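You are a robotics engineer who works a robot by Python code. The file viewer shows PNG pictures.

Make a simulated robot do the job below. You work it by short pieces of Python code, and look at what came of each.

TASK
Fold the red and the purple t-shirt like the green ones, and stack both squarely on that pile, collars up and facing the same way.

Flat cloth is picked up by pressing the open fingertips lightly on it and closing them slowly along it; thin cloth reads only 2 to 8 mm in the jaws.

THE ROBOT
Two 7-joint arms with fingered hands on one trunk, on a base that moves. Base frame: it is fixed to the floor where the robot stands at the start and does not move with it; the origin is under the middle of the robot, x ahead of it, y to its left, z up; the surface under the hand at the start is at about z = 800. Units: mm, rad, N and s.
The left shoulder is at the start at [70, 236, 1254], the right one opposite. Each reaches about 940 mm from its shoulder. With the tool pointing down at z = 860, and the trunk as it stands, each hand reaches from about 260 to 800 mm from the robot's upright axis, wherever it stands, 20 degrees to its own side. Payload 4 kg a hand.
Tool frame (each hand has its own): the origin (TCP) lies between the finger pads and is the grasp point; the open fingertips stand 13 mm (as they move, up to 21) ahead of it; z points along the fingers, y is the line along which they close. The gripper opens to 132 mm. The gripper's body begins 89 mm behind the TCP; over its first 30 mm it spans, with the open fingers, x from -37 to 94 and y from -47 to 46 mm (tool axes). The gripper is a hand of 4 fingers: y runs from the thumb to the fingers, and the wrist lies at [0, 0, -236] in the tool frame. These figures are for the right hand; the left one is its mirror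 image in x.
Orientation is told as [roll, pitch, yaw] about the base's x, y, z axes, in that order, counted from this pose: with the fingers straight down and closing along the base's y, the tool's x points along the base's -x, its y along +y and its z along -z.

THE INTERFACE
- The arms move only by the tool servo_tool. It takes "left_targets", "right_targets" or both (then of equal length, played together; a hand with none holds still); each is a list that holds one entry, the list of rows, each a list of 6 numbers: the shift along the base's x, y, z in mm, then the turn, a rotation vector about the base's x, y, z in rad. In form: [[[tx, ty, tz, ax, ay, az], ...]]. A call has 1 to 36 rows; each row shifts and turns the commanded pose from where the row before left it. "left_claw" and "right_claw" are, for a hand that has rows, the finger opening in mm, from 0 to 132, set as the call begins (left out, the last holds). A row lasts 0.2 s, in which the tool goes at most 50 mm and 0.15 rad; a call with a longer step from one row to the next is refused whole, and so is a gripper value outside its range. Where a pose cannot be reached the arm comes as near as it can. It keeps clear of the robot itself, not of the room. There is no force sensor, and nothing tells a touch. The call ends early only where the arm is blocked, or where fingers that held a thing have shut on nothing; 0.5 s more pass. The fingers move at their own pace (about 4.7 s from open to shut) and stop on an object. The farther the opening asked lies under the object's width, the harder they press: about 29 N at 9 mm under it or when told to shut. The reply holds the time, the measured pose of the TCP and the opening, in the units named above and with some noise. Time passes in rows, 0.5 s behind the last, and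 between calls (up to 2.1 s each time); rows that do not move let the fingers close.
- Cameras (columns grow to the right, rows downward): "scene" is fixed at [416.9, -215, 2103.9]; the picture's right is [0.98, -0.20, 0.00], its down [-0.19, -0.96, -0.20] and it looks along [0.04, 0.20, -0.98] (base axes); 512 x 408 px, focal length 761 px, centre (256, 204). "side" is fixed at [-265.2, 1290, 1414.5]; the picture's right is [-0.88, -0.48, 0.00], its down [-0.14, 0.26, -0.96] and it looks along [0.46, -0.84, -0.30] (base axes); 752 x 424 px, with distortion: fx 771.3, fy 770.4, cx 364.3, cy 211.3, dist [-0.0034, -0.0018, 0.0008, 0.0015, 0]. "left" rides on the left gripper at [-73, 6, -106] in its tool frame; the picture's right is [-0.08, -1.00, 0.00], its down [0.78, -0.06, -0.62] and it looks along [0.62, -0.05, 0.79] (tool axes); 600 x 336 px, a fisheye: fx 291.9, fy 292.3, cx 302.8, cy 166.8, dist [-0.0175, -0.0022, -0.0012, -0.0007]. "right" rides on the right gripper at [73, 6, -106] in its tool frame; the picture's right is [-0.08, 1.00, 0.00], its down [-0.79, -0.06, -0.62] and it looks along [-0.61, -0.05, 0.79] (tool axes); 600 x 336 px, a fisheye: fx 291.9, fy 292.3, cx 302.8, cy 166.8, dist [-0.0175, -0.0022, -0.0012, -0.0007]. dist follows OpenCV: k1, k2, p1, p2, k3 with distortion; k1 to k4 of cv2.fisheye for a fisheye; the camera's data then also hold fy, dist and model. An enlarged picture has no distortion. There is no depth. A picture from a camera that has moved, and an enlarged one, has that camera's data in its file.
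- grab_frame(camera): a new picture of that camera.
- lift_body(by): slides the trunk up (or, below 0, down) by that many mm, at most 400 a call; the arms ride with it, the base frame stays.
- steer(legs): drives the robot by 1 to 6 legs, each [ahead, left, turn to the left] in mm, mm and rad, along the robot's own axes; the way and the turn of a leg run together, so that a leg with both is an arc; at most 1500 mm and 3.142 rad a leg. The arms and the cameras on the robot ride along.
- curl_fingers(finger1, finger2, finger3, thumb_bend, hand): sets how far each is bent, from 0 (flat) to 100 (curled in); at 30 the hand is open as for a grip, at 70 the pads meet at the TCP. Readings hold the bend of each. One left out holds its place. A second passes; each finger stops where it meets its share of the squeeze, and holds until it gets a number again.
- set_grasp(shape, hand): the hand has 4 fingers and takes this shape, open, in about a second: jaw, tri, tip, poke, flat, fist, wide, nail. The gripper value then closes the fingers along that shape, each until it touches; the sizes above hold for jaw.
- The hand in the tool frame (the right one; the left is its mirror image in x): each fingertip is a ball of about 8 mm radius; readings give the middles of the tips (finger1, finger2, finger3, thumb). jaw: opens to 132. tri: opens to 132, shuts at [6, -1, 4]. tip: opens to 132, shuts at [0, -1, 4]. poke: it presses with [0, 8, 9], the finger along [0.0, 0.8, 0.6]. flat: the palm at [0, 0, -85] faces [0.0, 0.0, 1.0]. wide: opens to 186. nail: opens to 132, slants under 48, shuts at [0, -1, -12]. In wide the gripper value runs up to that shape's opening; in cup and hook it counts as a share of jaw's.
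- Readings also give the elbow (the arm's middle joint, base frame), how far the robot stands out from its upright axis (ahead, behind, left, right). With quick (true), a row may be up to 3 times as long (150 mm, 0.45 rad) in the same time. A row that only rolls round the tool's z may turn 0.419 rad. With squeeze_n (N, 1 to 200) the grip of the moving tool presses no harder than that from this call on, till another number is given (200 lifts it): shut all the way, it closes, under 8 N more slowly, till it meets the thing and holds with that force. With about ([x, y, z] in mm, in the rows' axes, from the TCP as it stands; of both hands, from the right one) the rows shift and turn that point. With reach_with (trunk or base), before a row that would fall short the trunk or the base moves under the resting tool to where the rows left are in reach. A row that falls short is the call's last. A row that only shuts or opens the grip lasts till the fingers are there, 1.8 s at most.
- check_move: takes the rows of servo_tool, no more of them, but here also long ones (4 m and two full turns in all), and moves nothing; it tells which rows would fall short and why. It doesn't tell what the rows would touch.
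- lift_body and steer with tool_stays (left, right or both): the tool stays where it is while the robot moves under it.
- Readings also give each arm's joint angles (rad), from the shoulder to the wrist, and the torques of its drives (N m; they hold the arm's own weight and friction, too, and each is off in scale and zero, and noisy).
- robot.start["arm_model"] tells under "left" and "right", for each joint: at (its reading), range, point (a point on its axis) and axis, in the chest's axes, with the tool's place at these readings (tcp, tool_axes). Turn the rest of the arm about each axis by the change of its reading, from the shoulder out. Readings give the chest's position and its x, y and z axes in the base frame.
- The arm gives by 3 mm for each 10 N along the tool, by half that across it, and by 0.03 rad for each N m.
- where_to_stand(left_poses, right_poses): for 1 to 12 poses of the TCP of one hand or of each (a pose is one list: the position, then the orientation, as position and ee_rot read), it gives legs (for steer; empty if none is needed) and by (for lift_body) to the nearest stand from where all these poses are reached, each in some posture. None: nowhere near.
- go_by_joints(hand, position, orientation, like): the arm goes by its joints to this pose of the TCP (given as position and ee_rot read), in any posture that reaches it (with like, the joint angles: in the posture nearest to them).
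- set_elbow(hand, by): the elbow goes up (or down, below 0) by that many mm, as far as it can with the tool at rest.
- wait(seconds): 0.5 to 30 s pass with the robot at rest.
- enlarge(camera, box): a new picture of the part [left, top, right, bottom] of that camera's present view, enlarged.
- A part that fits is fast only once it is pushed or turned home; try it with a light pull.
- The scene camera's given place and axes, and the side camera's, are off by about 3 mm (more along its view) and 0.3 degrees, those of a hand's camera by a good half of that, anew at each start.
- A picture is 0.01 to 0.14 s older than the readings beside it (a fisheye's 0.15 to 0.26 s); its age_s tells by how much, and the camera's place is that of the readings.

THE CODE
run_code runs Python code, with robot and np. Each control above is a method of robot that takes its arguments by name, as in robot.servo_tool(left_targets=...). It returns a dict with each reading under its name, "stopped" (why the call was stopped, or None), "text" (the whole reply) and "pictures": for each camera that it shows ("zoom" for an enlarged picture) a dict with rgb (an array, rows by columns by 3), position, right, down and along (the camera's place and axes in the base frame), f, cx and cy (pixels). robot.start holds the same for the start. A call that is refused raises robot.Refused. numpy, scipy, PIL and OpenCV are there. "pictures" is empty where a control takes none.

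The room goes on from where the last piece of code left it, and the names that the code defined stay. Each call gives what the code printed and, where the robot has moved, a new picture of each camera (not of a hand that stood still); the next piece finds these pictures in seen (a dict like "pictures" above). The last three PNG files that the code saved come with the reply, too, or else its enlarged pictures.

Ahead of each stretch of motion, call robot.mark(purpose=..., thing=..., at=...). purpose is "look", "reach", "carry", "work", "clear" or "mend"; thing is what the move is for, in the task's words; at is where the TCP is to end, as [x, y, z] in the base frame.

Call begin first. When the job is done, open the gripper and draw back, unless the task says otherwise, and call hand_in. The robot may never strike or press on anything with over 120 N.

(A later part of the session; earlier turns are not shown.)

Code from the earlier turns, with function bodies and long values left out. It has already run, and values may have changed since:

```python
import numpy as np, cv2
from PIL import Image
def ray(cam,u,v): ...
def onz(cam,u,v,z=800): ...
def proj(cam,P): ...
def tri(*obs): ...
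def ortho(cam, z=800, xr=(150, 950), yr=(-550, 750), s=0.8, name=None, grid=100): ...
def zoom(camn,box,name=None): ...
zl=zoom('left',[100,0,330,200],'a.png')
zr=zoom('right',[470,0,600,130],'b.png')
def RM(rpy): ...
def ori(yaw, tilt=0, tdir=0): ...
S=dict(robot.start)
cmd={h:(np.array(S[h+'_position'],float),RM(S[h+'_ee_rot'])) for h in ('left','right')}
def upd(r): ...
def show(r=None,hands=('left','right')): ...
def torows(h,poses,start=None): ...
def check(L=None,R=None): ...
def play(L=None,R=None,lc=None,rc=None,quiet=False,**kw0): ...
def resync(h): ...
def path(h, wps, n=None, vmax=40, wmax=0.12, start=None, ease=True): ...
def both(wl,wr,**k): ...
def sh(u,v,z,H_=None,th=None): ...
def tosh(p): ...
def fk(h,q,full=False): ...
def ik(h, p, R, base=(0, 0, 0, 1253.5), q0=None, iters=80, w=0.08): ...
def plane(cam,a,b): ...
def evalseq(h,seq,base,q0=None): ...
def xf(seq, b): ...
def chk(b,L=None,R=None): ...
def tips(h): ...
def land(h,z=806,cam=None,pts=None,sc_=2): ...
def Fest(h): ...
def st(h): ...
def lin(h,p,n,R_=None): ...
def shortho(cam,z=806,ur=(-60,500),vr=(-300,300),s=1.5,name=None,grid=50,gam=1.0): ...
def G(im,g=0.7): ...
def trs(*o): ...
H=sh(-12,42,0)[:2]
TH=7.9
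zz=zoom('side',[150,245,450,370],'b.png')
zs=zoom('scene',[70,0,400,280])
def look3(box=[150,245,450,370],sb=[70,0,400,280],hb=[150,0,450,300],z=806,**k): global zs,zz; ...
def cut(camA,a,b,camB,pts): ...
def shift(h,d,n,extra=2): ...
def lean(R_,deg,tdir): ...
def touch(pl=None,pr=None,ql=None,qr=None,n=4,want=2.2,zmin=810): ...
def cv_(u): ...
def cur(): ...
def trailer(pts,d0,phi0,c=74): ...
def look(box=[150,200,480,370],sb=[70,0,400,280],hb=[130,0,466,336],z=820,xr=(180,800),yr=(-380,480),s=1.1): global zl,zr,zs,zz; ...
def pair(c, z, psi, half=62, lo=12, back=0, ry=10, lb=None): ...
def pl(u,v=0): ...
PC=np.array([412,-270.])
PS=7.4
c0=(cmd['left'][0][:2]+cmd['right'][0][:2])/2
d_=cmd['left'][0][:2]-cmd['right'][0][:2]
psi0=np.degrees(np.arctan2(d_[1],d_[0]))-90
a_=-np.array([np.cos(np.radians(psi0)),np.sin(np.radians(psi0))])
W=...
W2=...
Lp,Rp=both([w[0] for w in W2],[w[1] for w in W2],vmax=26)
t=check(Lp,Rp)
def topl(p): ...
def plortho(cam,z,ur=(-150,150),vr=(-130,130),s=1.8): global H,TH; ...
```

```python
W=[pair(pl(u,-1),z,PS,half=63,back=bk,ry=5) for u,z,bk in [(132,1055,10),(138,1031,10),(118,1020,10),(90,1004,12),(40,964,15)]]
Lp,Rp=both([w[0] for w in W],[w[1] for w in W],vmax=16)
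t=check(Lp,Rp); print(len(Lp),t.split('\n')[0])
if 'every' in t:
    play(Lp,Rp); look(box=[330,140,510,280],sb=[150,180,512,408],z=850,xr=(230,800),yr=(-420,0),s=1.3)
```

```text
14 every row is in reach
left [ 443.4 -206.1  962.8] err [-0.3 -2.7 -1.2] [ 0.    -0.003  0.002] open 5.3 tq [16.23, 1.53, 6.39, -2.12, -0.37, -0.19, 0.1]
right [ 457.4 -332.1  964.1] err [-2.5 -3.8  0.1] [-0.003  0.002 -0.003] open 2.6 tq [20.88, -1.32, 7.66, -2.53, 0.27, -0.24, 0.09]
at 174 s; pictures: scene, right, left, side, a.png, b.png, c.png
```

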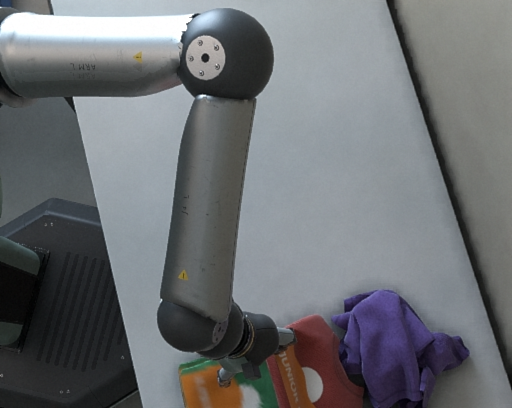

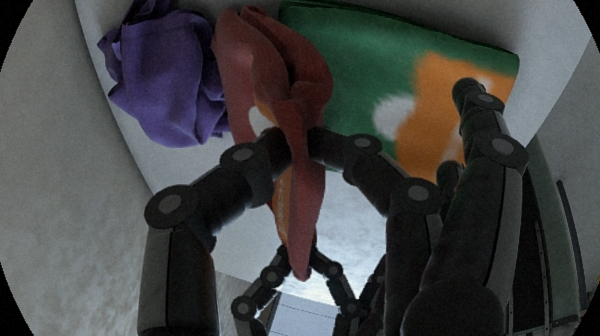

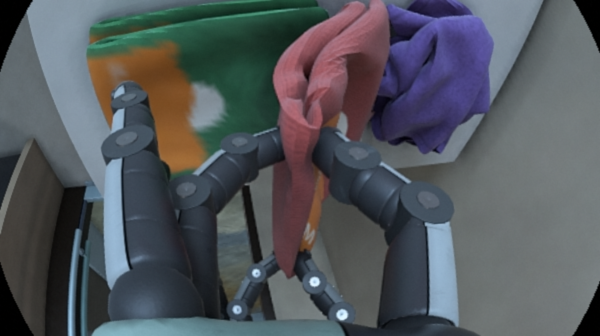

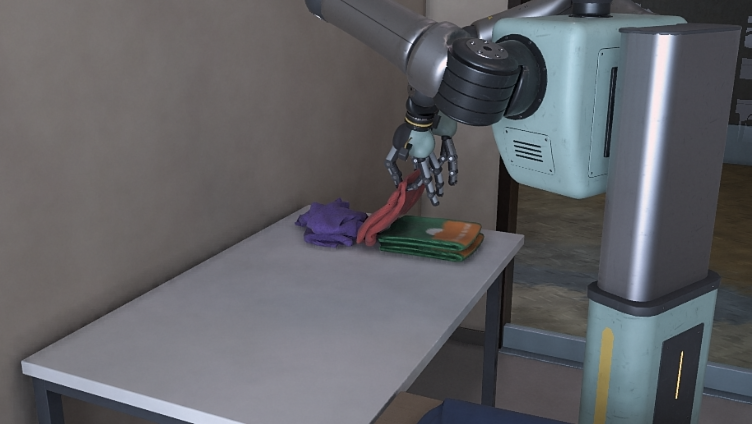

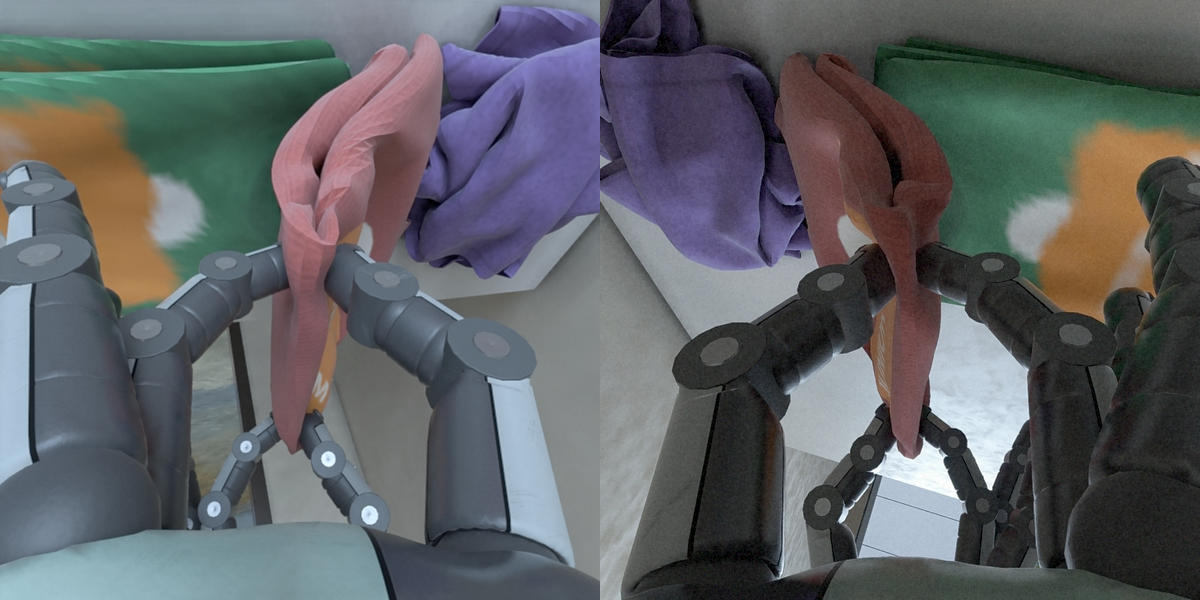

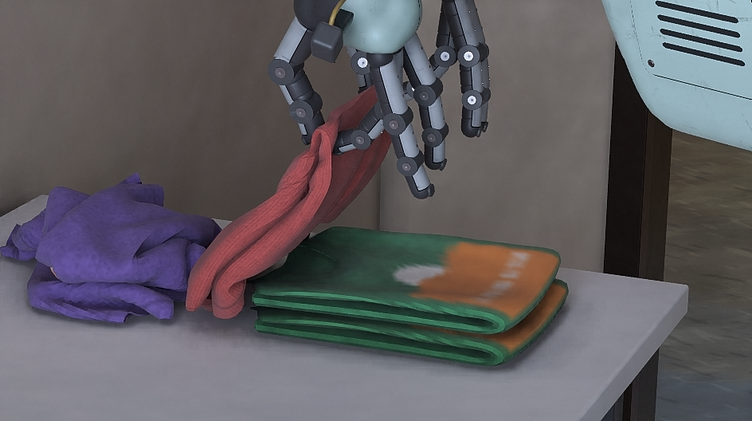

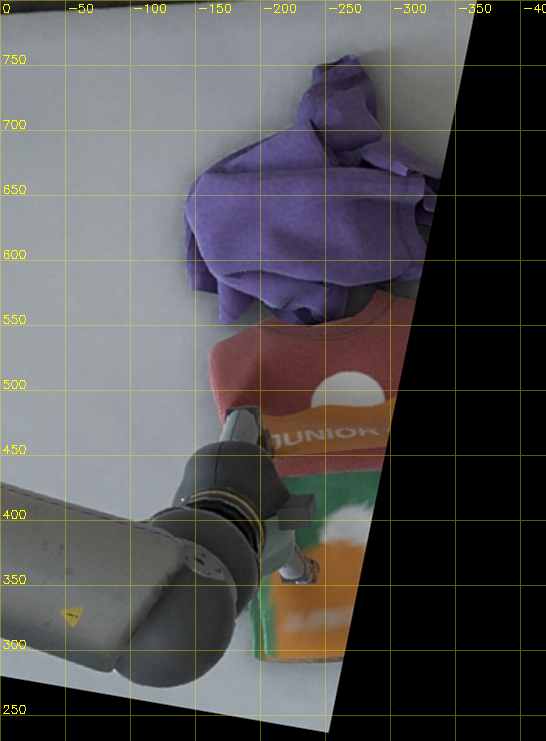

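```python
W=[pair(pl(u,-1),z,PS,half=63,back=bk,ry=5) for u,z,bk in [(0,942,18),(-42,915,23),(-72,893,28)]]
Lp,Rp=both([w[0] for w in W],[w[1] for w in W],vmax=16)
t=check(Lp,Rp); print(len(Lp),t.split('\n')[0])
if 'every' in t:
    play(Lp,Rp); look(box=[345,160,505,280],sb=[150,230,430,408],z=870,xr=(230,650),yr=(-380,-100),s=1.8,hb=[0,0,600,336])
```

```text
11 every row is in reach
left [ 332.4 -220.   891.8] err [-0.2 -2.2 -1.2] [-0.    -0.001  0.006] open 5.3 tq [13.16, 3.0, 5.4, -1.32, -0.91, -0.05, 0.14]
right [ 346.8 -345.8  893.1] err [-2.  -3.1  0.1] [ 0.002  0.003 -0.001] open 2.6 tq [14.81, -1.1, 7.39, 0.91, 0.73, -0.1, -0.01]
at 178 s; pictures: scene, right, left, side, a.png, b.png, c.png
```

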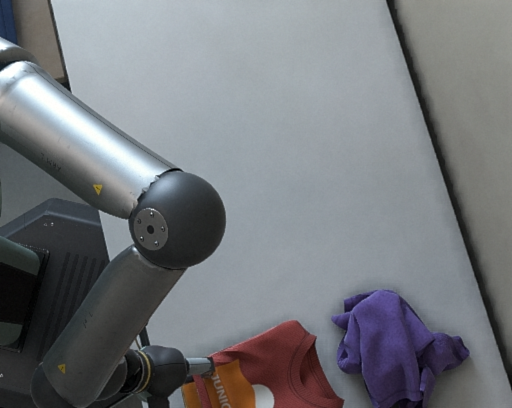

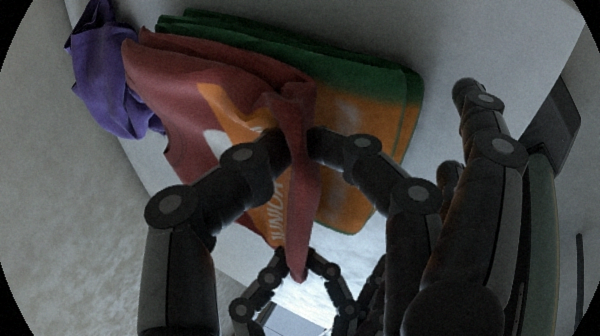

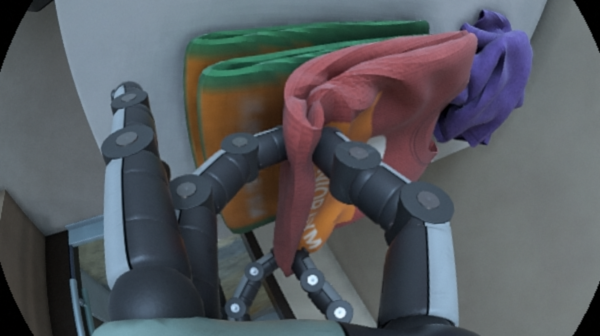

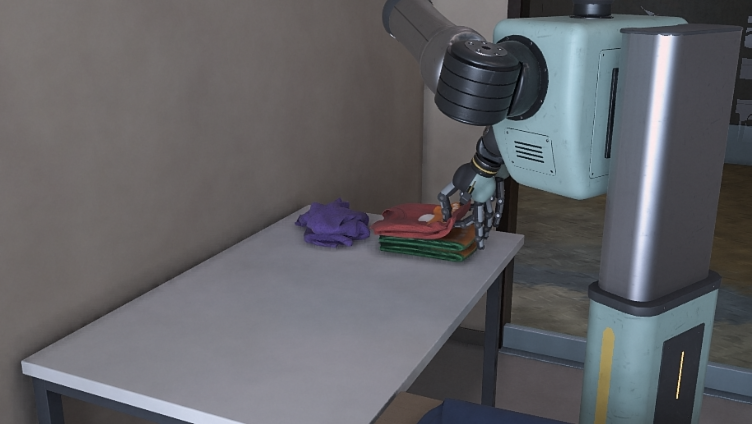

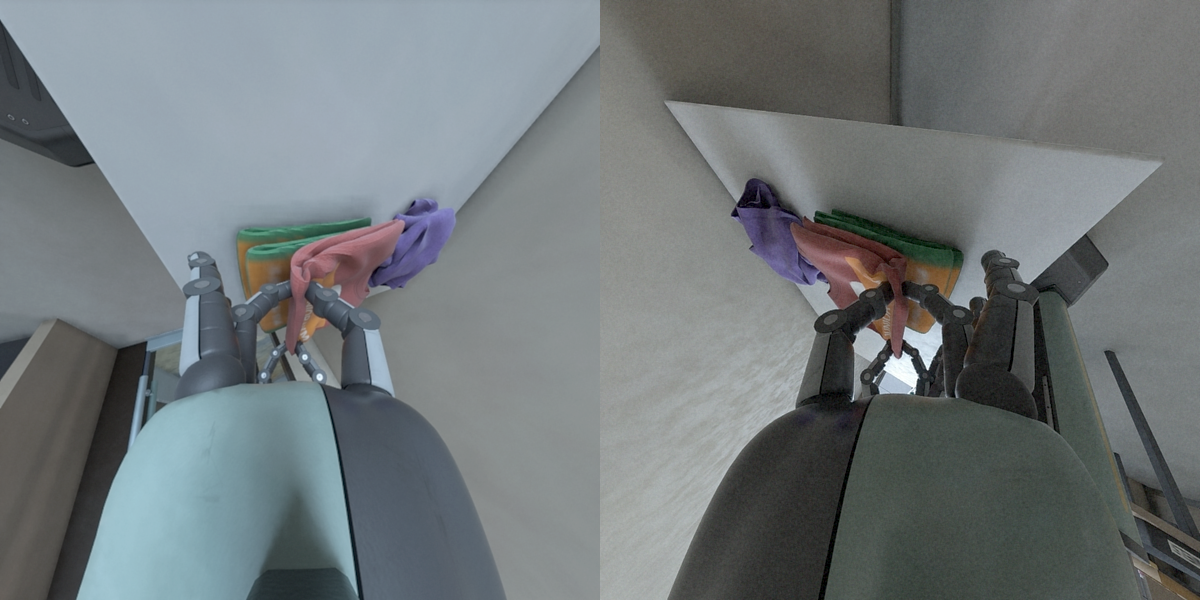

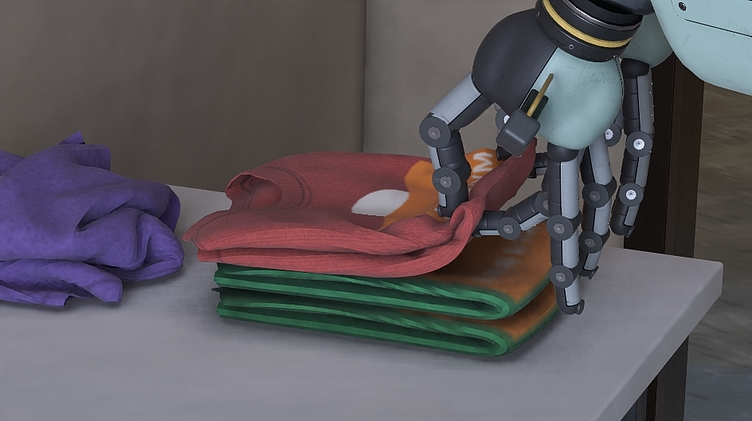

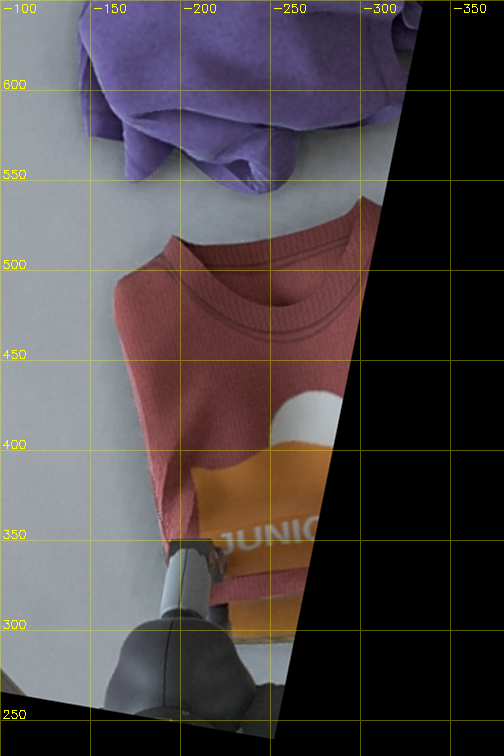

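```python
W=[pair(pl(-85,-4),884,PS,half=63,back=28,ry=5)]
Lp,Rp=both([w[0] for w in W],[w[1] for w in W],vmax=8)
seq=[(-86,884,27),(-87,883,26),(-88,882,25),(-91,881,24),(-96,880,22),(-104,879,20),(-113,879,18),(-122,880,16),(-130,884,14),(-135,897,12),(-134,920,10),(-128,945,8)]
W=[pair(pl(u,-4),z,PS,half=63,back=bk,ry=5) for u,z,bk in seq]
L2,R2=[w[0] for w in W],[w[1] for w in W]
t=check(Lp+L2,Rp+R2); print(len(Lp),t.split('\n')[0])
if 'every' in t:
    play(Lp,Rp,quiet=True)
    robot.mark(purpose='clear',thing='red t-shirt on the pile',at=[float(x) for x in L2[-1][0]])
    play(L2,R2,lc=34,rc=34); look(box=[345,160,505,280],sb=[150,230,430,408],z=870,xr=(230,650),yr=(-380,-100),s=1.8,hb=[0,0,336,336])
```

```text
5 every row is in reach
left [ 277.2 -229.1  944. ] err [-0.3 -1.1 -1. ] [ 0.006 -0.002  0.002] open 34.6 tq [14.3, 3.01, 7.15, -1.5, -0.01, -0.34, 0.12]
right [ 291.  -357.3  945.1] err [-2.7 -4.4  0.1] [ 0.002 -0.005 -0.004] open 34.0 tq [15.41, -3.37, 7.91, -0.05, 0.48, 0.02, 0.15]
at 185 s; pictures: scene, right, left, side, a.png, b.png, c.png
```

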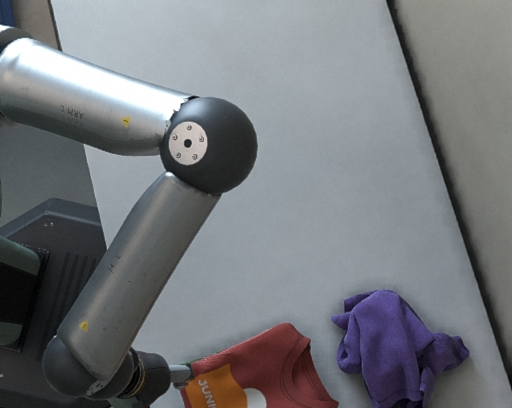

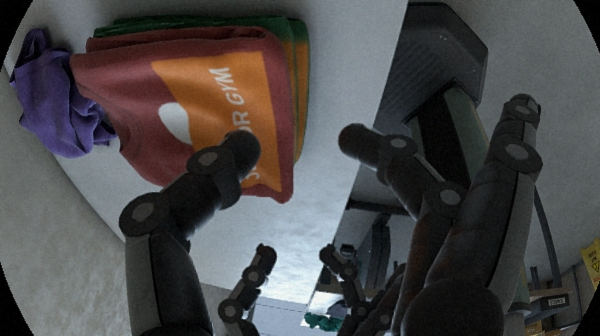

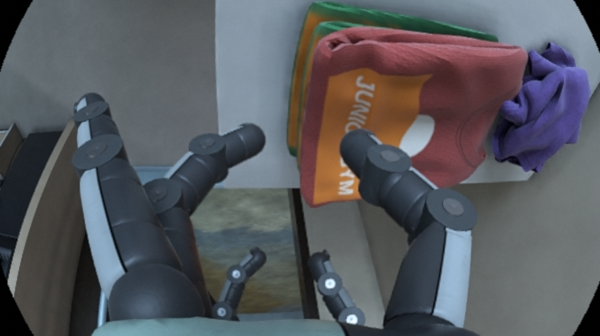

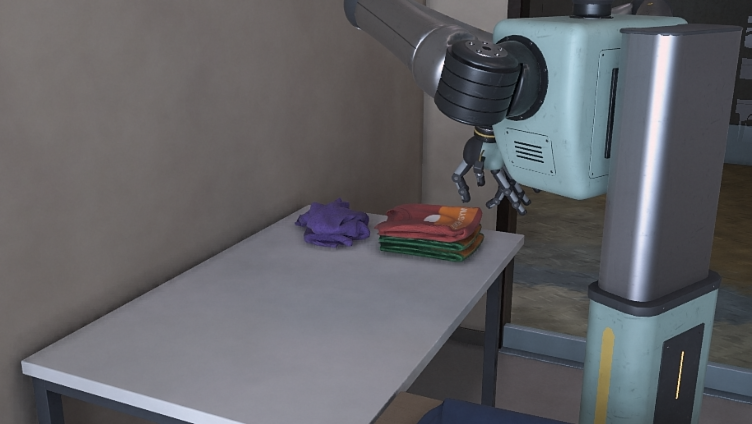

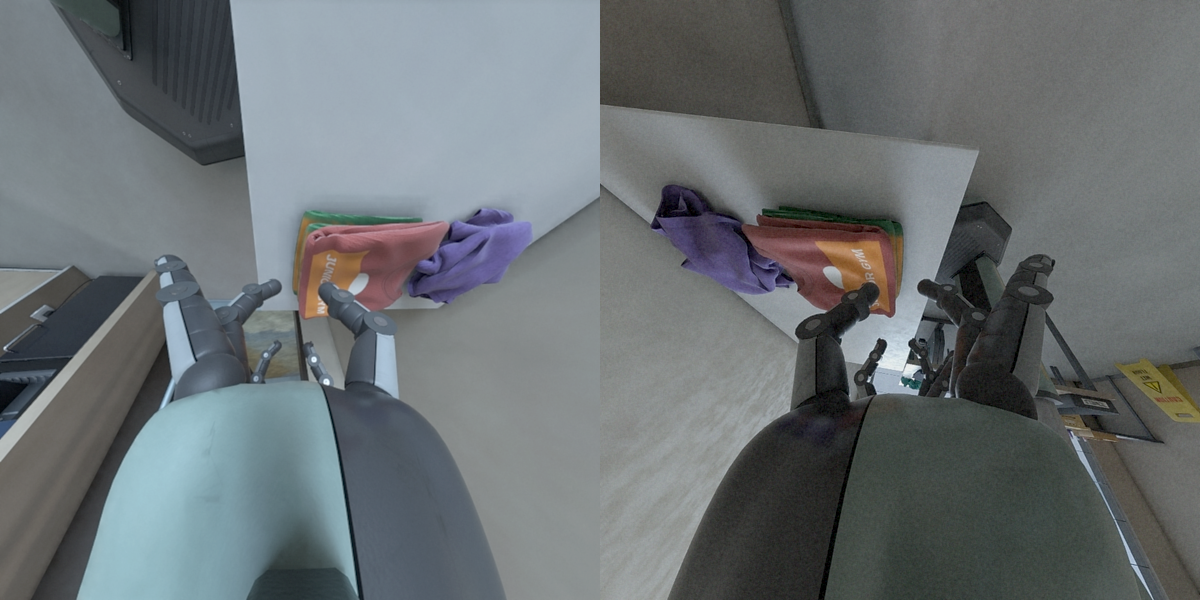

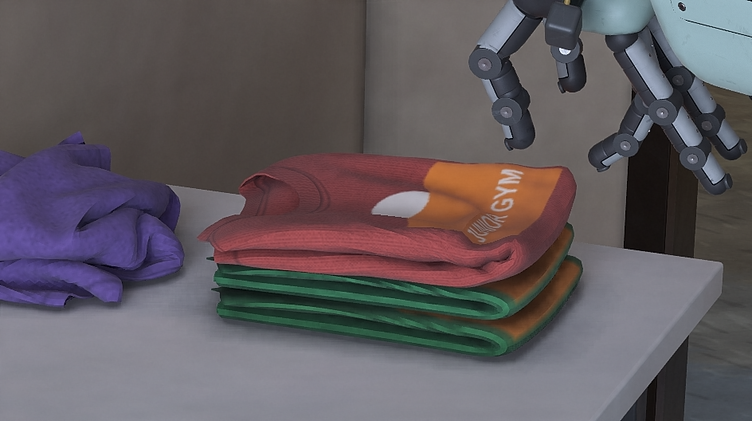

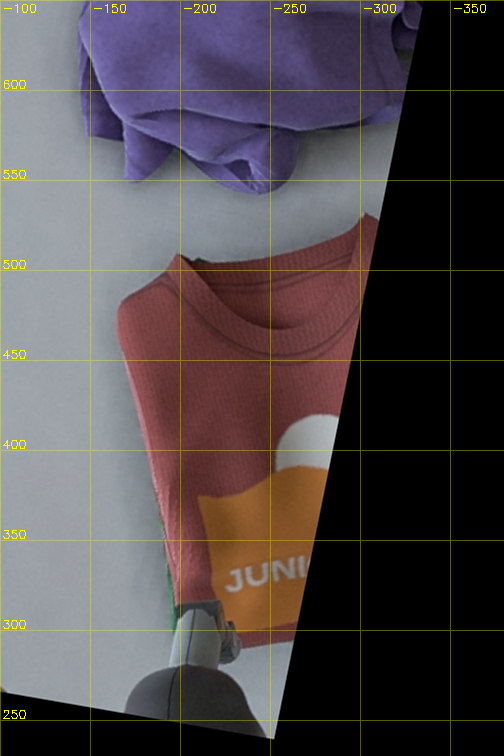

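```python
def E(im,g=0.65):
    x=im.astype(float)/255; x=np.clip(x/np.percentile(x,99.5),0,1)**g
    b=cv2.GaussianBlur(x,(0,0),6); return (np.clip(x+0.9*(x-b),0,1)*255).astype(np.uint8)
zp=zoom('scene',[325,280,475,408]); Image.fromarray(E(zp['rgb'])).resize((1024,816),Image.BICUBIC).save('a.png')
zq=zoom('side',[290,192,380,254]); Image.fromarray(E(zq['rgb'])).save('b.png')
a=zoom('left',[480,30,600,185]); b_=zoom('right',[0,20,130,170])
Image.fromarray(np.hstack([E(a['rgb']),E(b_['rgb'])])).save('c.png')
```

```text
at 185 s; pictures: a.png, b.png, c.png
```

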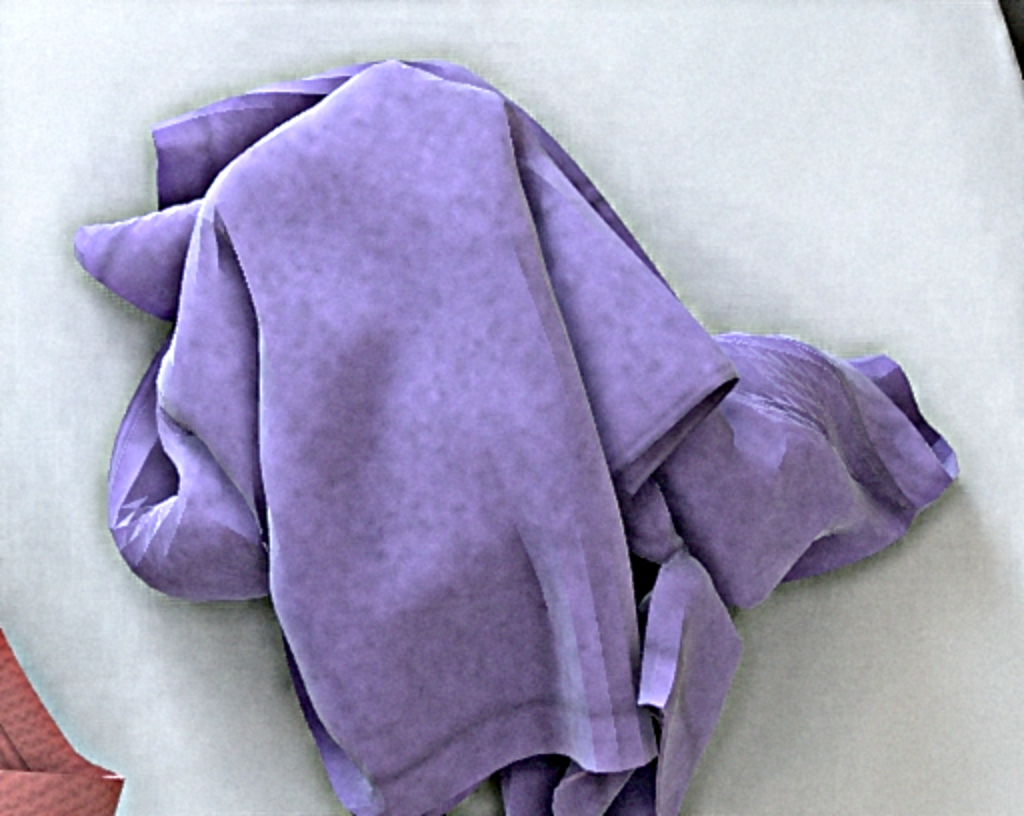

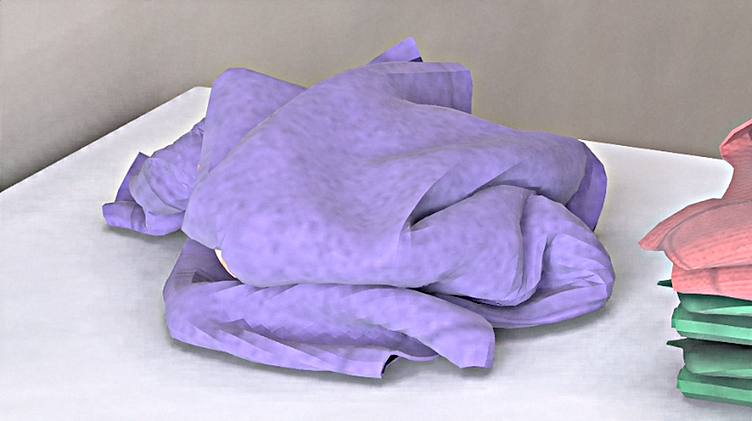

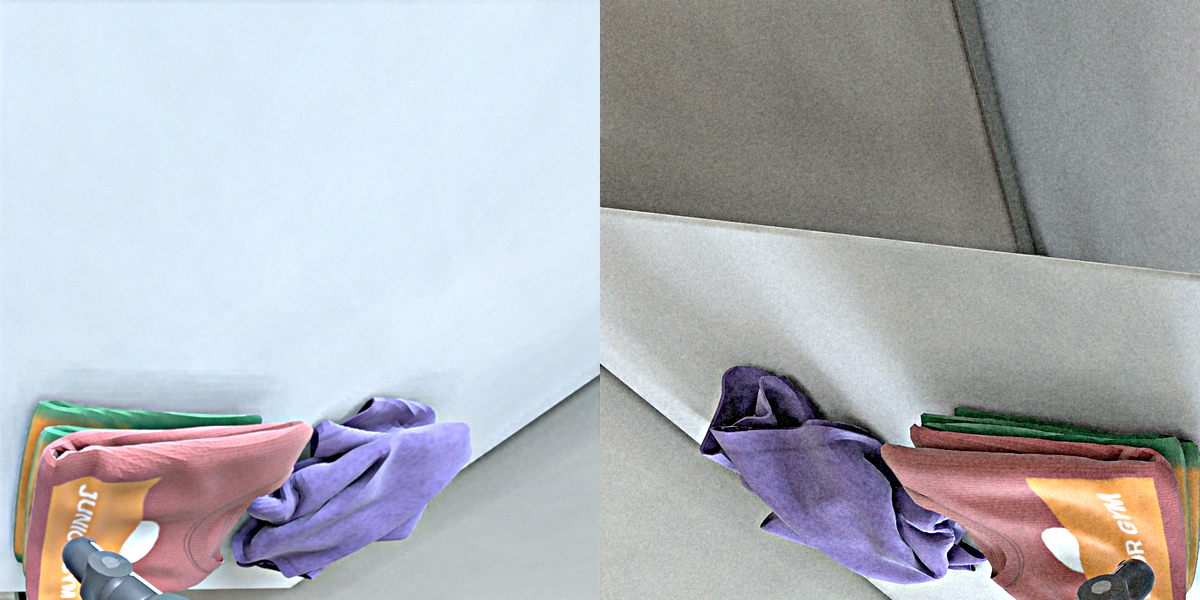

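```python
def tri2(*ob):
    p,e=tri(*ob); return p.tolist(),e
print('hem end',tri2((zp,327,372),(zq,470,67)),tri2((zp,290,385),(zq,470,67)),tri2((zp,368,190),(zq,232,70)),tri2((zp,322,350),(zq,412,38)))
robot.mark(purpose='reach',thing='purple t-shirt, hem',at=[660.,-315.,880.])
r=robot.steer(legs=[[14,6,0.43]]); upd(r); print(r['stopped'],S['robot x, y, heading'],S['chest position']); resync('left');resync('right')
Lp,Rp=both([(np.array([400,80,990.]),ori(100,8,120)),(np.array([430,200,1010.]),ori(90,5,90))],[(np.array([520,-300,990.]),ori(110,12,230)),(np.array([625,-350,985.]),ori(95,10,200))],vmax=30)
t=check(Lp,Rp); print(len(Lp),t.split('\n')[0])
if 'every' in t:
    play(Lp,Rp); zr=zoom('right',[130,20,450,336]); Image.fromarray(E(zr['rgb'])).resize((1000,1000),Image.BICUBIC).save('a.png')
```

```text
hem end ([659.5, -323.3, 864.0], [4.3, 4.3]) ([648.1, -321.6, 864.8], [4.8, 4.8]) ([703.1, -238.3, 878.0], [1.4, 1.4]) ([665.0, -307.6, 877.2], [4.5, 4.5])
None [-9.4, 6.1, -0.007] [-6.1, 5.9, 1254.0]
12 every row is in reach
left [ 430.4  200.4 1009.4] err [ 0.4  0.4 -0.6] [-0.002 -0.     0.001] open 34.6 tq [13.91, -3.34, 7.3, -2.75, 0.24, 0.04, 0.05]
right [ 626.2 -347.2  985.3] err [1.2 2.8 0.3] [-0.005  0.004 -0.004] open 34.0 tq [19.94, -3.71, 7.54, -1.89, 0.3, 0.11, 0.06]
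at 191 s; pictures: scene, right, left, side, a.png
```

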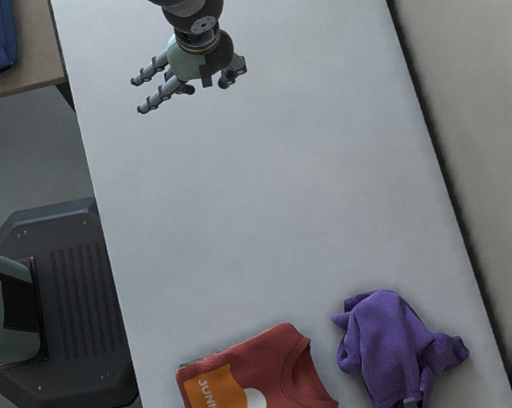

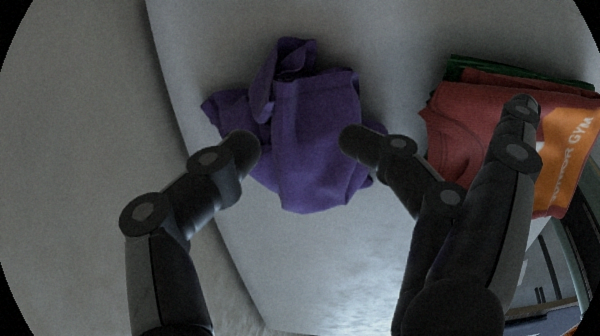

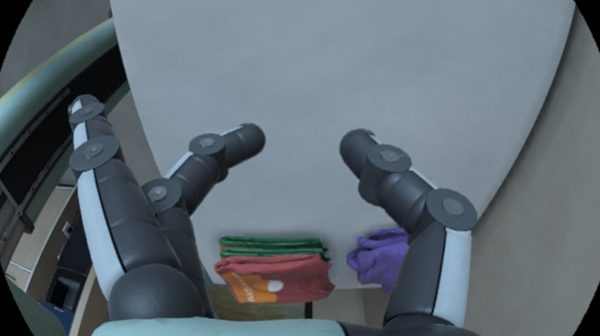

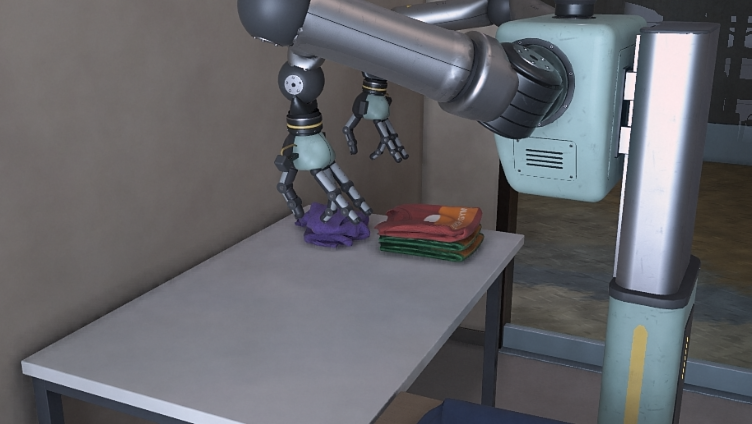

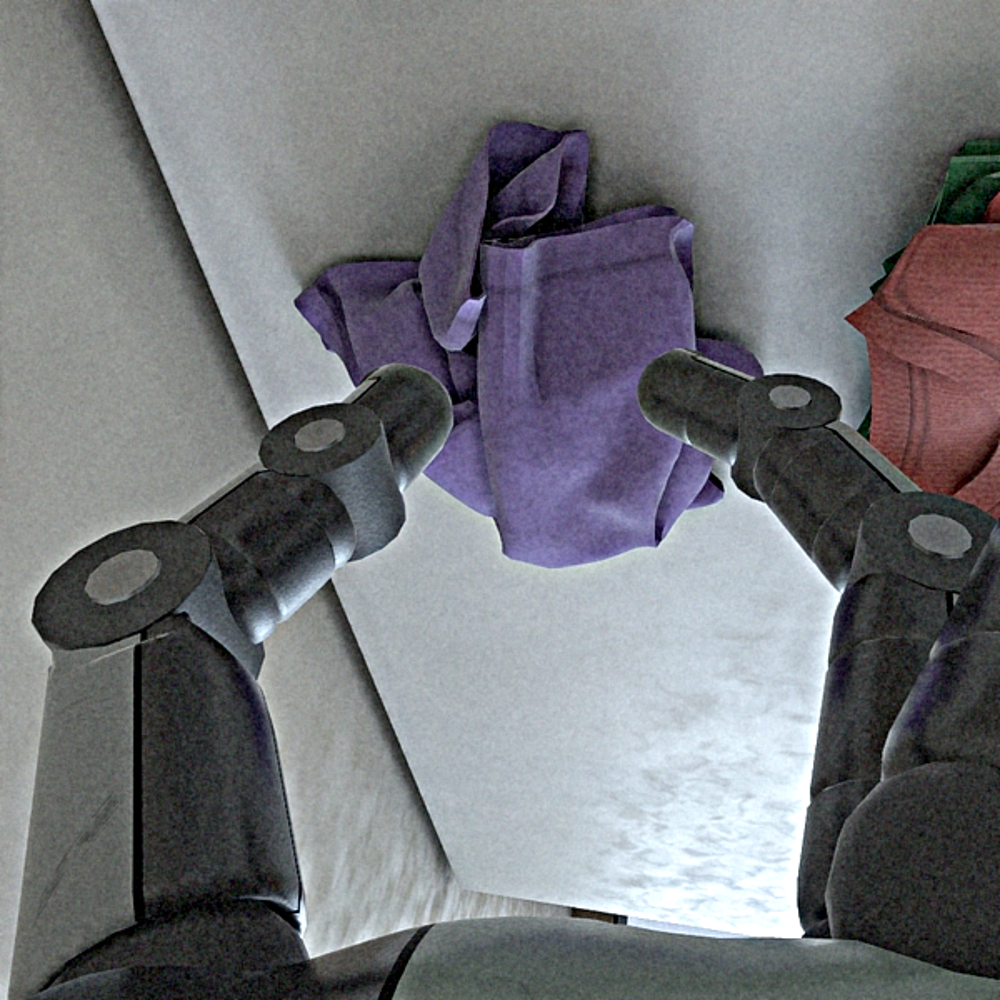

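```python
zr=zoom('right',[235,28,375,135]); Image.fromarray(E(cv2.GaussianBlur(zr['rgb'],(0,0),0.8),0.6)).resize((1100,1100),Image.BICUBIC).save('a.png')
zr2=zoom('right',[245,45,315,115]); Image.fromarray(E(cv2.GaussianBlur(zr2['rgb'],(0,0),0.8),0.6)).resize((900,900),Image.BICUBIC).save('b.png')
zp2=zoom('scene',[385,350,460,408]); Image.fromarray(E(zp2['rgb'])).resize((1024,816),Image.BICUBIC).save('c.png')
```

```text
at 191 s; pictures: a.png, b.png, c.png
```

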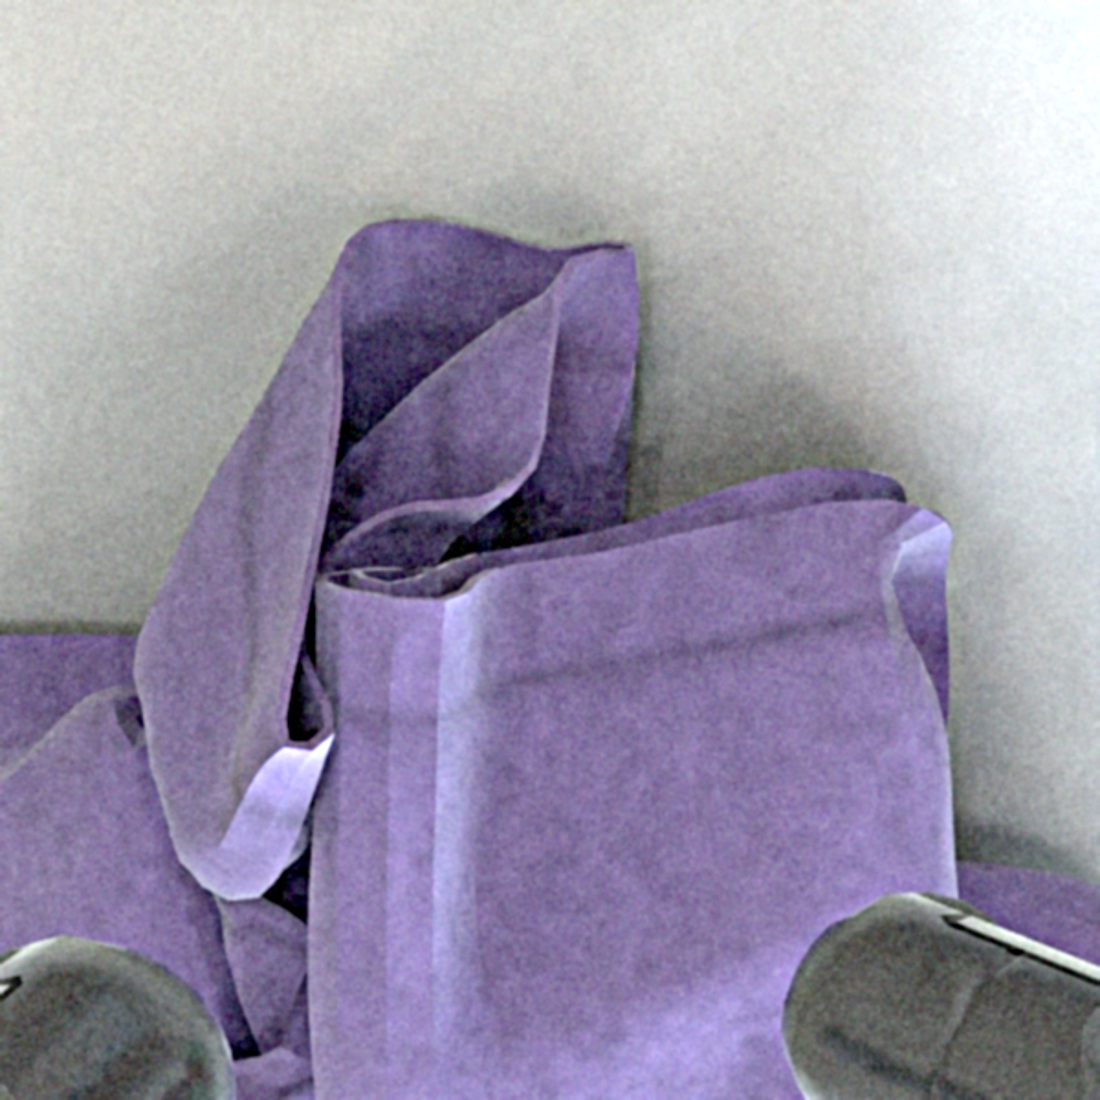

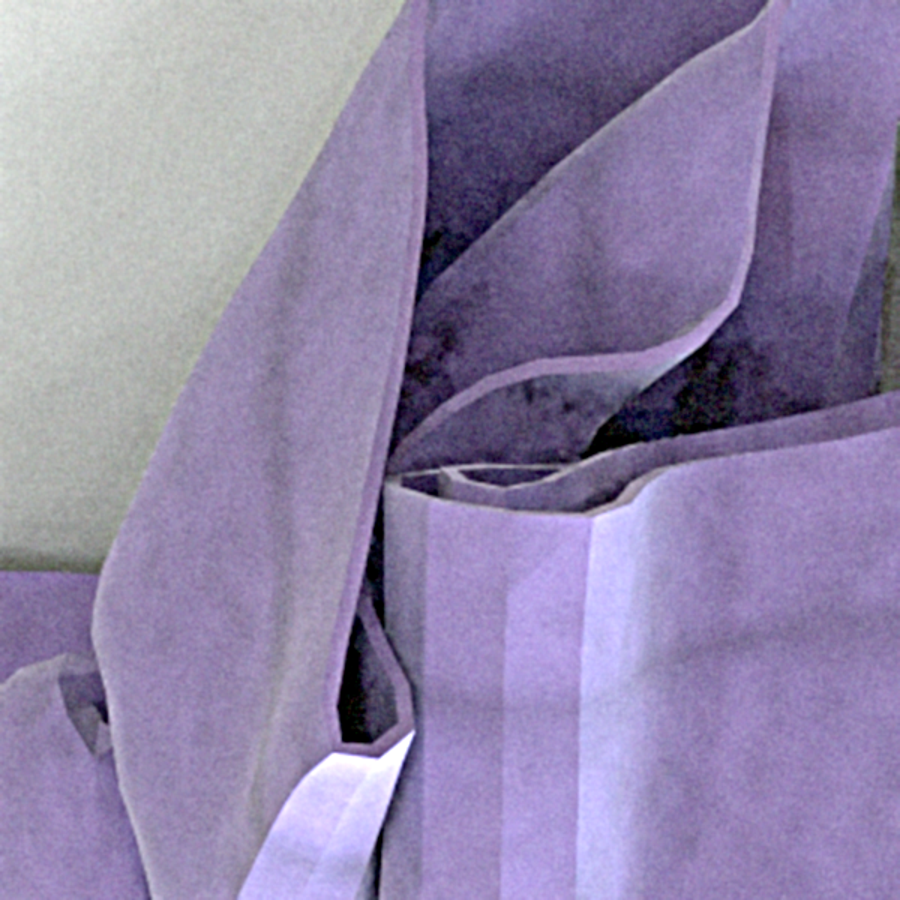

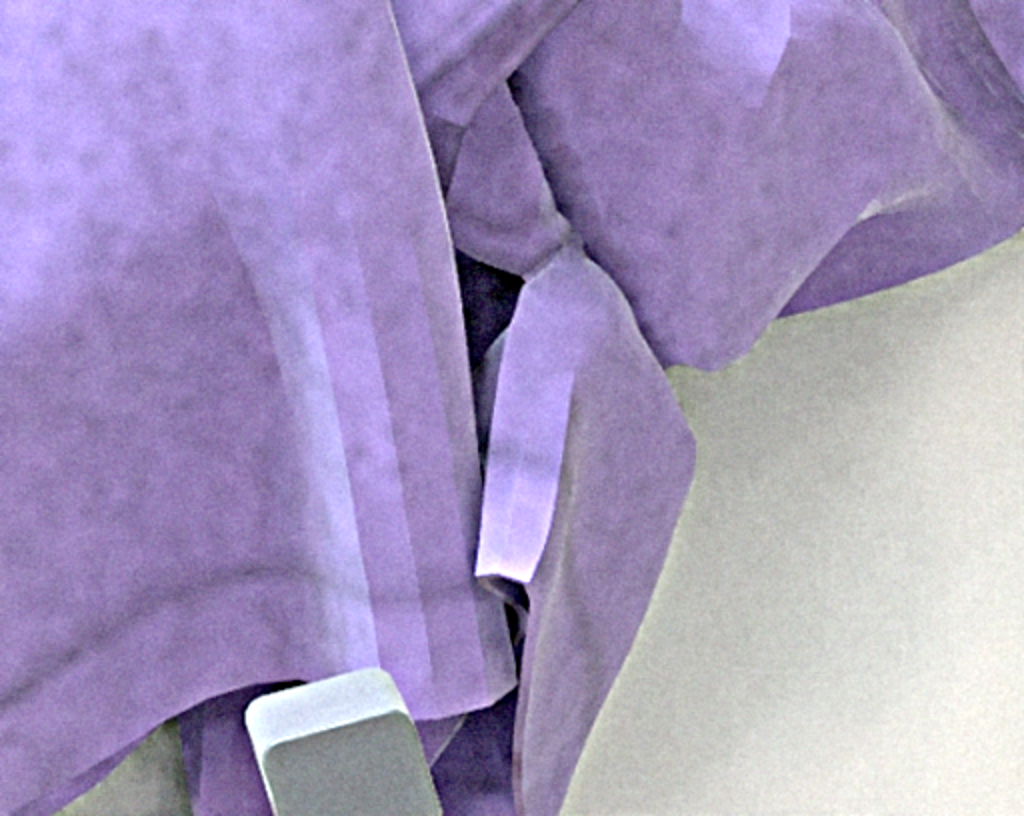

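```python
zr3=zoom('right',[325,55,375,105]); Image.fromarray(E(cv2.GaussianBlur(zr3['rgb'],(0,0),1.0),0.6)).resize((900,900),Image.BICUBIC).save('a.png')
zp3=zoom('scene',[345,365,410,408]); Image.fromarray(E(zp3['rgb'])).resize((1024,816),Image.BICUBIC).save('b.png')
```

```text
at 191 s; pictures: a.png, b.png
```

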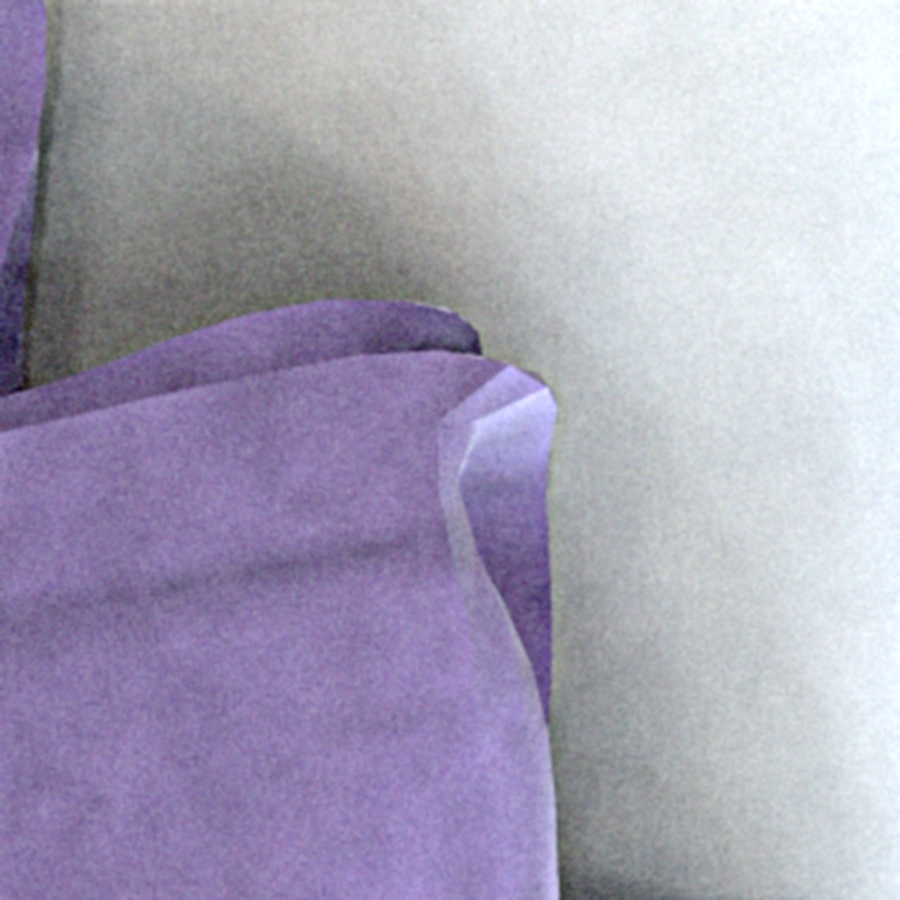

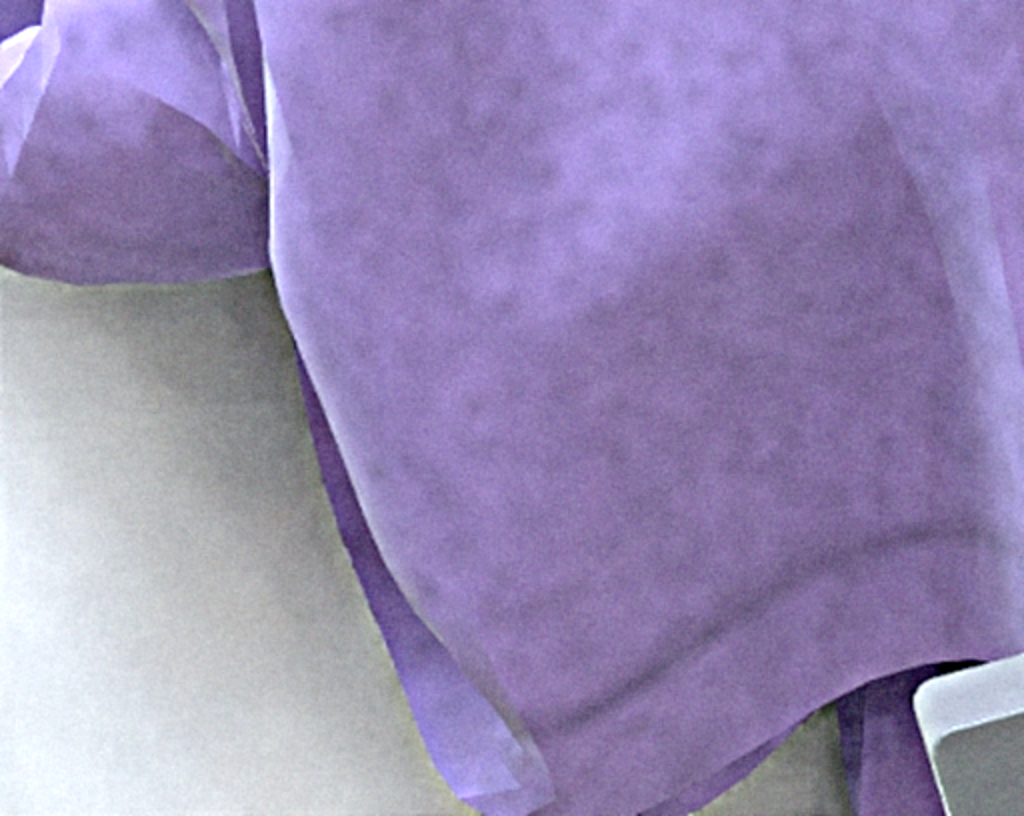

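```python
for a in [(360,257),(340,245),(300,207),(368,330)]:
    for b_ in [(587,140),(605,178),(598,228)]:
        print(a,b_,tri2((zr3,*a),(zq,*b_)))
print(tri2((zr3,372,560),(zp3,150,160)),tri2((zr3,300,350),(zp3,255,365)))
```

```text
(360, 257) (587, 140) ([602.7, -325.1, 842.5], [3.2, 3.2])
(360, 257) (605, 178) ([598.4, -322.1, 830.0], [1.1, 1.1])
(360, 257) (598, 228) ([597.6, -315.0, 812.9], [1.2, 1.2])
(340, 245) (587, 140) ([604.4, -326.5, 842.0], [2.4, 2.4])
(340, 245) (605, 178) ([600.1, -323.5, 829.5], [2.0, 2.0])
(340, 245) (598, 228) ([599.4, -316.6, 812.3], [2.1, 2.1])
(300, 207) (587, 140) ([608.0, -330.5, 840.6], [1.1, 1.1])
(300, 207) (605, 178) ([603.9, -327.7, 828.0], [3.4, 3.4])
(300, 207) (598, 228) ([603.5, -321.0, 810.6], [3.6, 3.6])
(368, 330) (587, 140) ([600.1, -318.3, 844.9], [2.2, 2.2])
(368, 330) (605, 178) ([595.6, -314.9, 832.6], [2.1, 2.1])
(368, 330) (598, 228) ([594.7, -307.5, 815.7], [2.2, 2.2])
([589.3, -274.4, 814.0], [2.6, 2.6]) ([600.1, -316.5, 840.9], [5.3, 5.3])
at 191 s; pictures: none, as the robot has not moved
```

```python
resync('right'); oP=ori(160,10,160)
Rp=path('right',[(np.array([612,-325,930.]),ori(135,10,175)),(np.array([606,-309,872.]),oP)],vmax=20)
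t=check(None,Rp+[(np.array([606,-309,818.]),oP)]); print(len(Rp),t.split('\n')[0])
if 'every' in t:
    play(None,Rp); c=robot.grab_frame(camera='right')['pictures']['right']
    Image.fromarray(G(land('right',825,c),0.55)).save('a.png'); print(tips('right').round())
    zr=zoom('right',[190,30,410,250]); Image.fromarray(E(zr['rgb'])).resize((900,900),Image.BICUBIC).save('b.png')
```

```text
12 every row is in reach
right [ 605.6 -308.3  872.1] err [-0.4  0.7  0.1] [0.005 0.007 0.004] open 34.0 tq [20.6, -1.41, 7.43, -1.08, -0.02, 0.07, 0.01]
[[ 591. -410.  886.]
 [ 598. -332.  867.]
 [ 549. -395.  878.]
 [ 616. -283.  868.]]
at 193 s; pictures: scene, right, side, a.png, b.png
```

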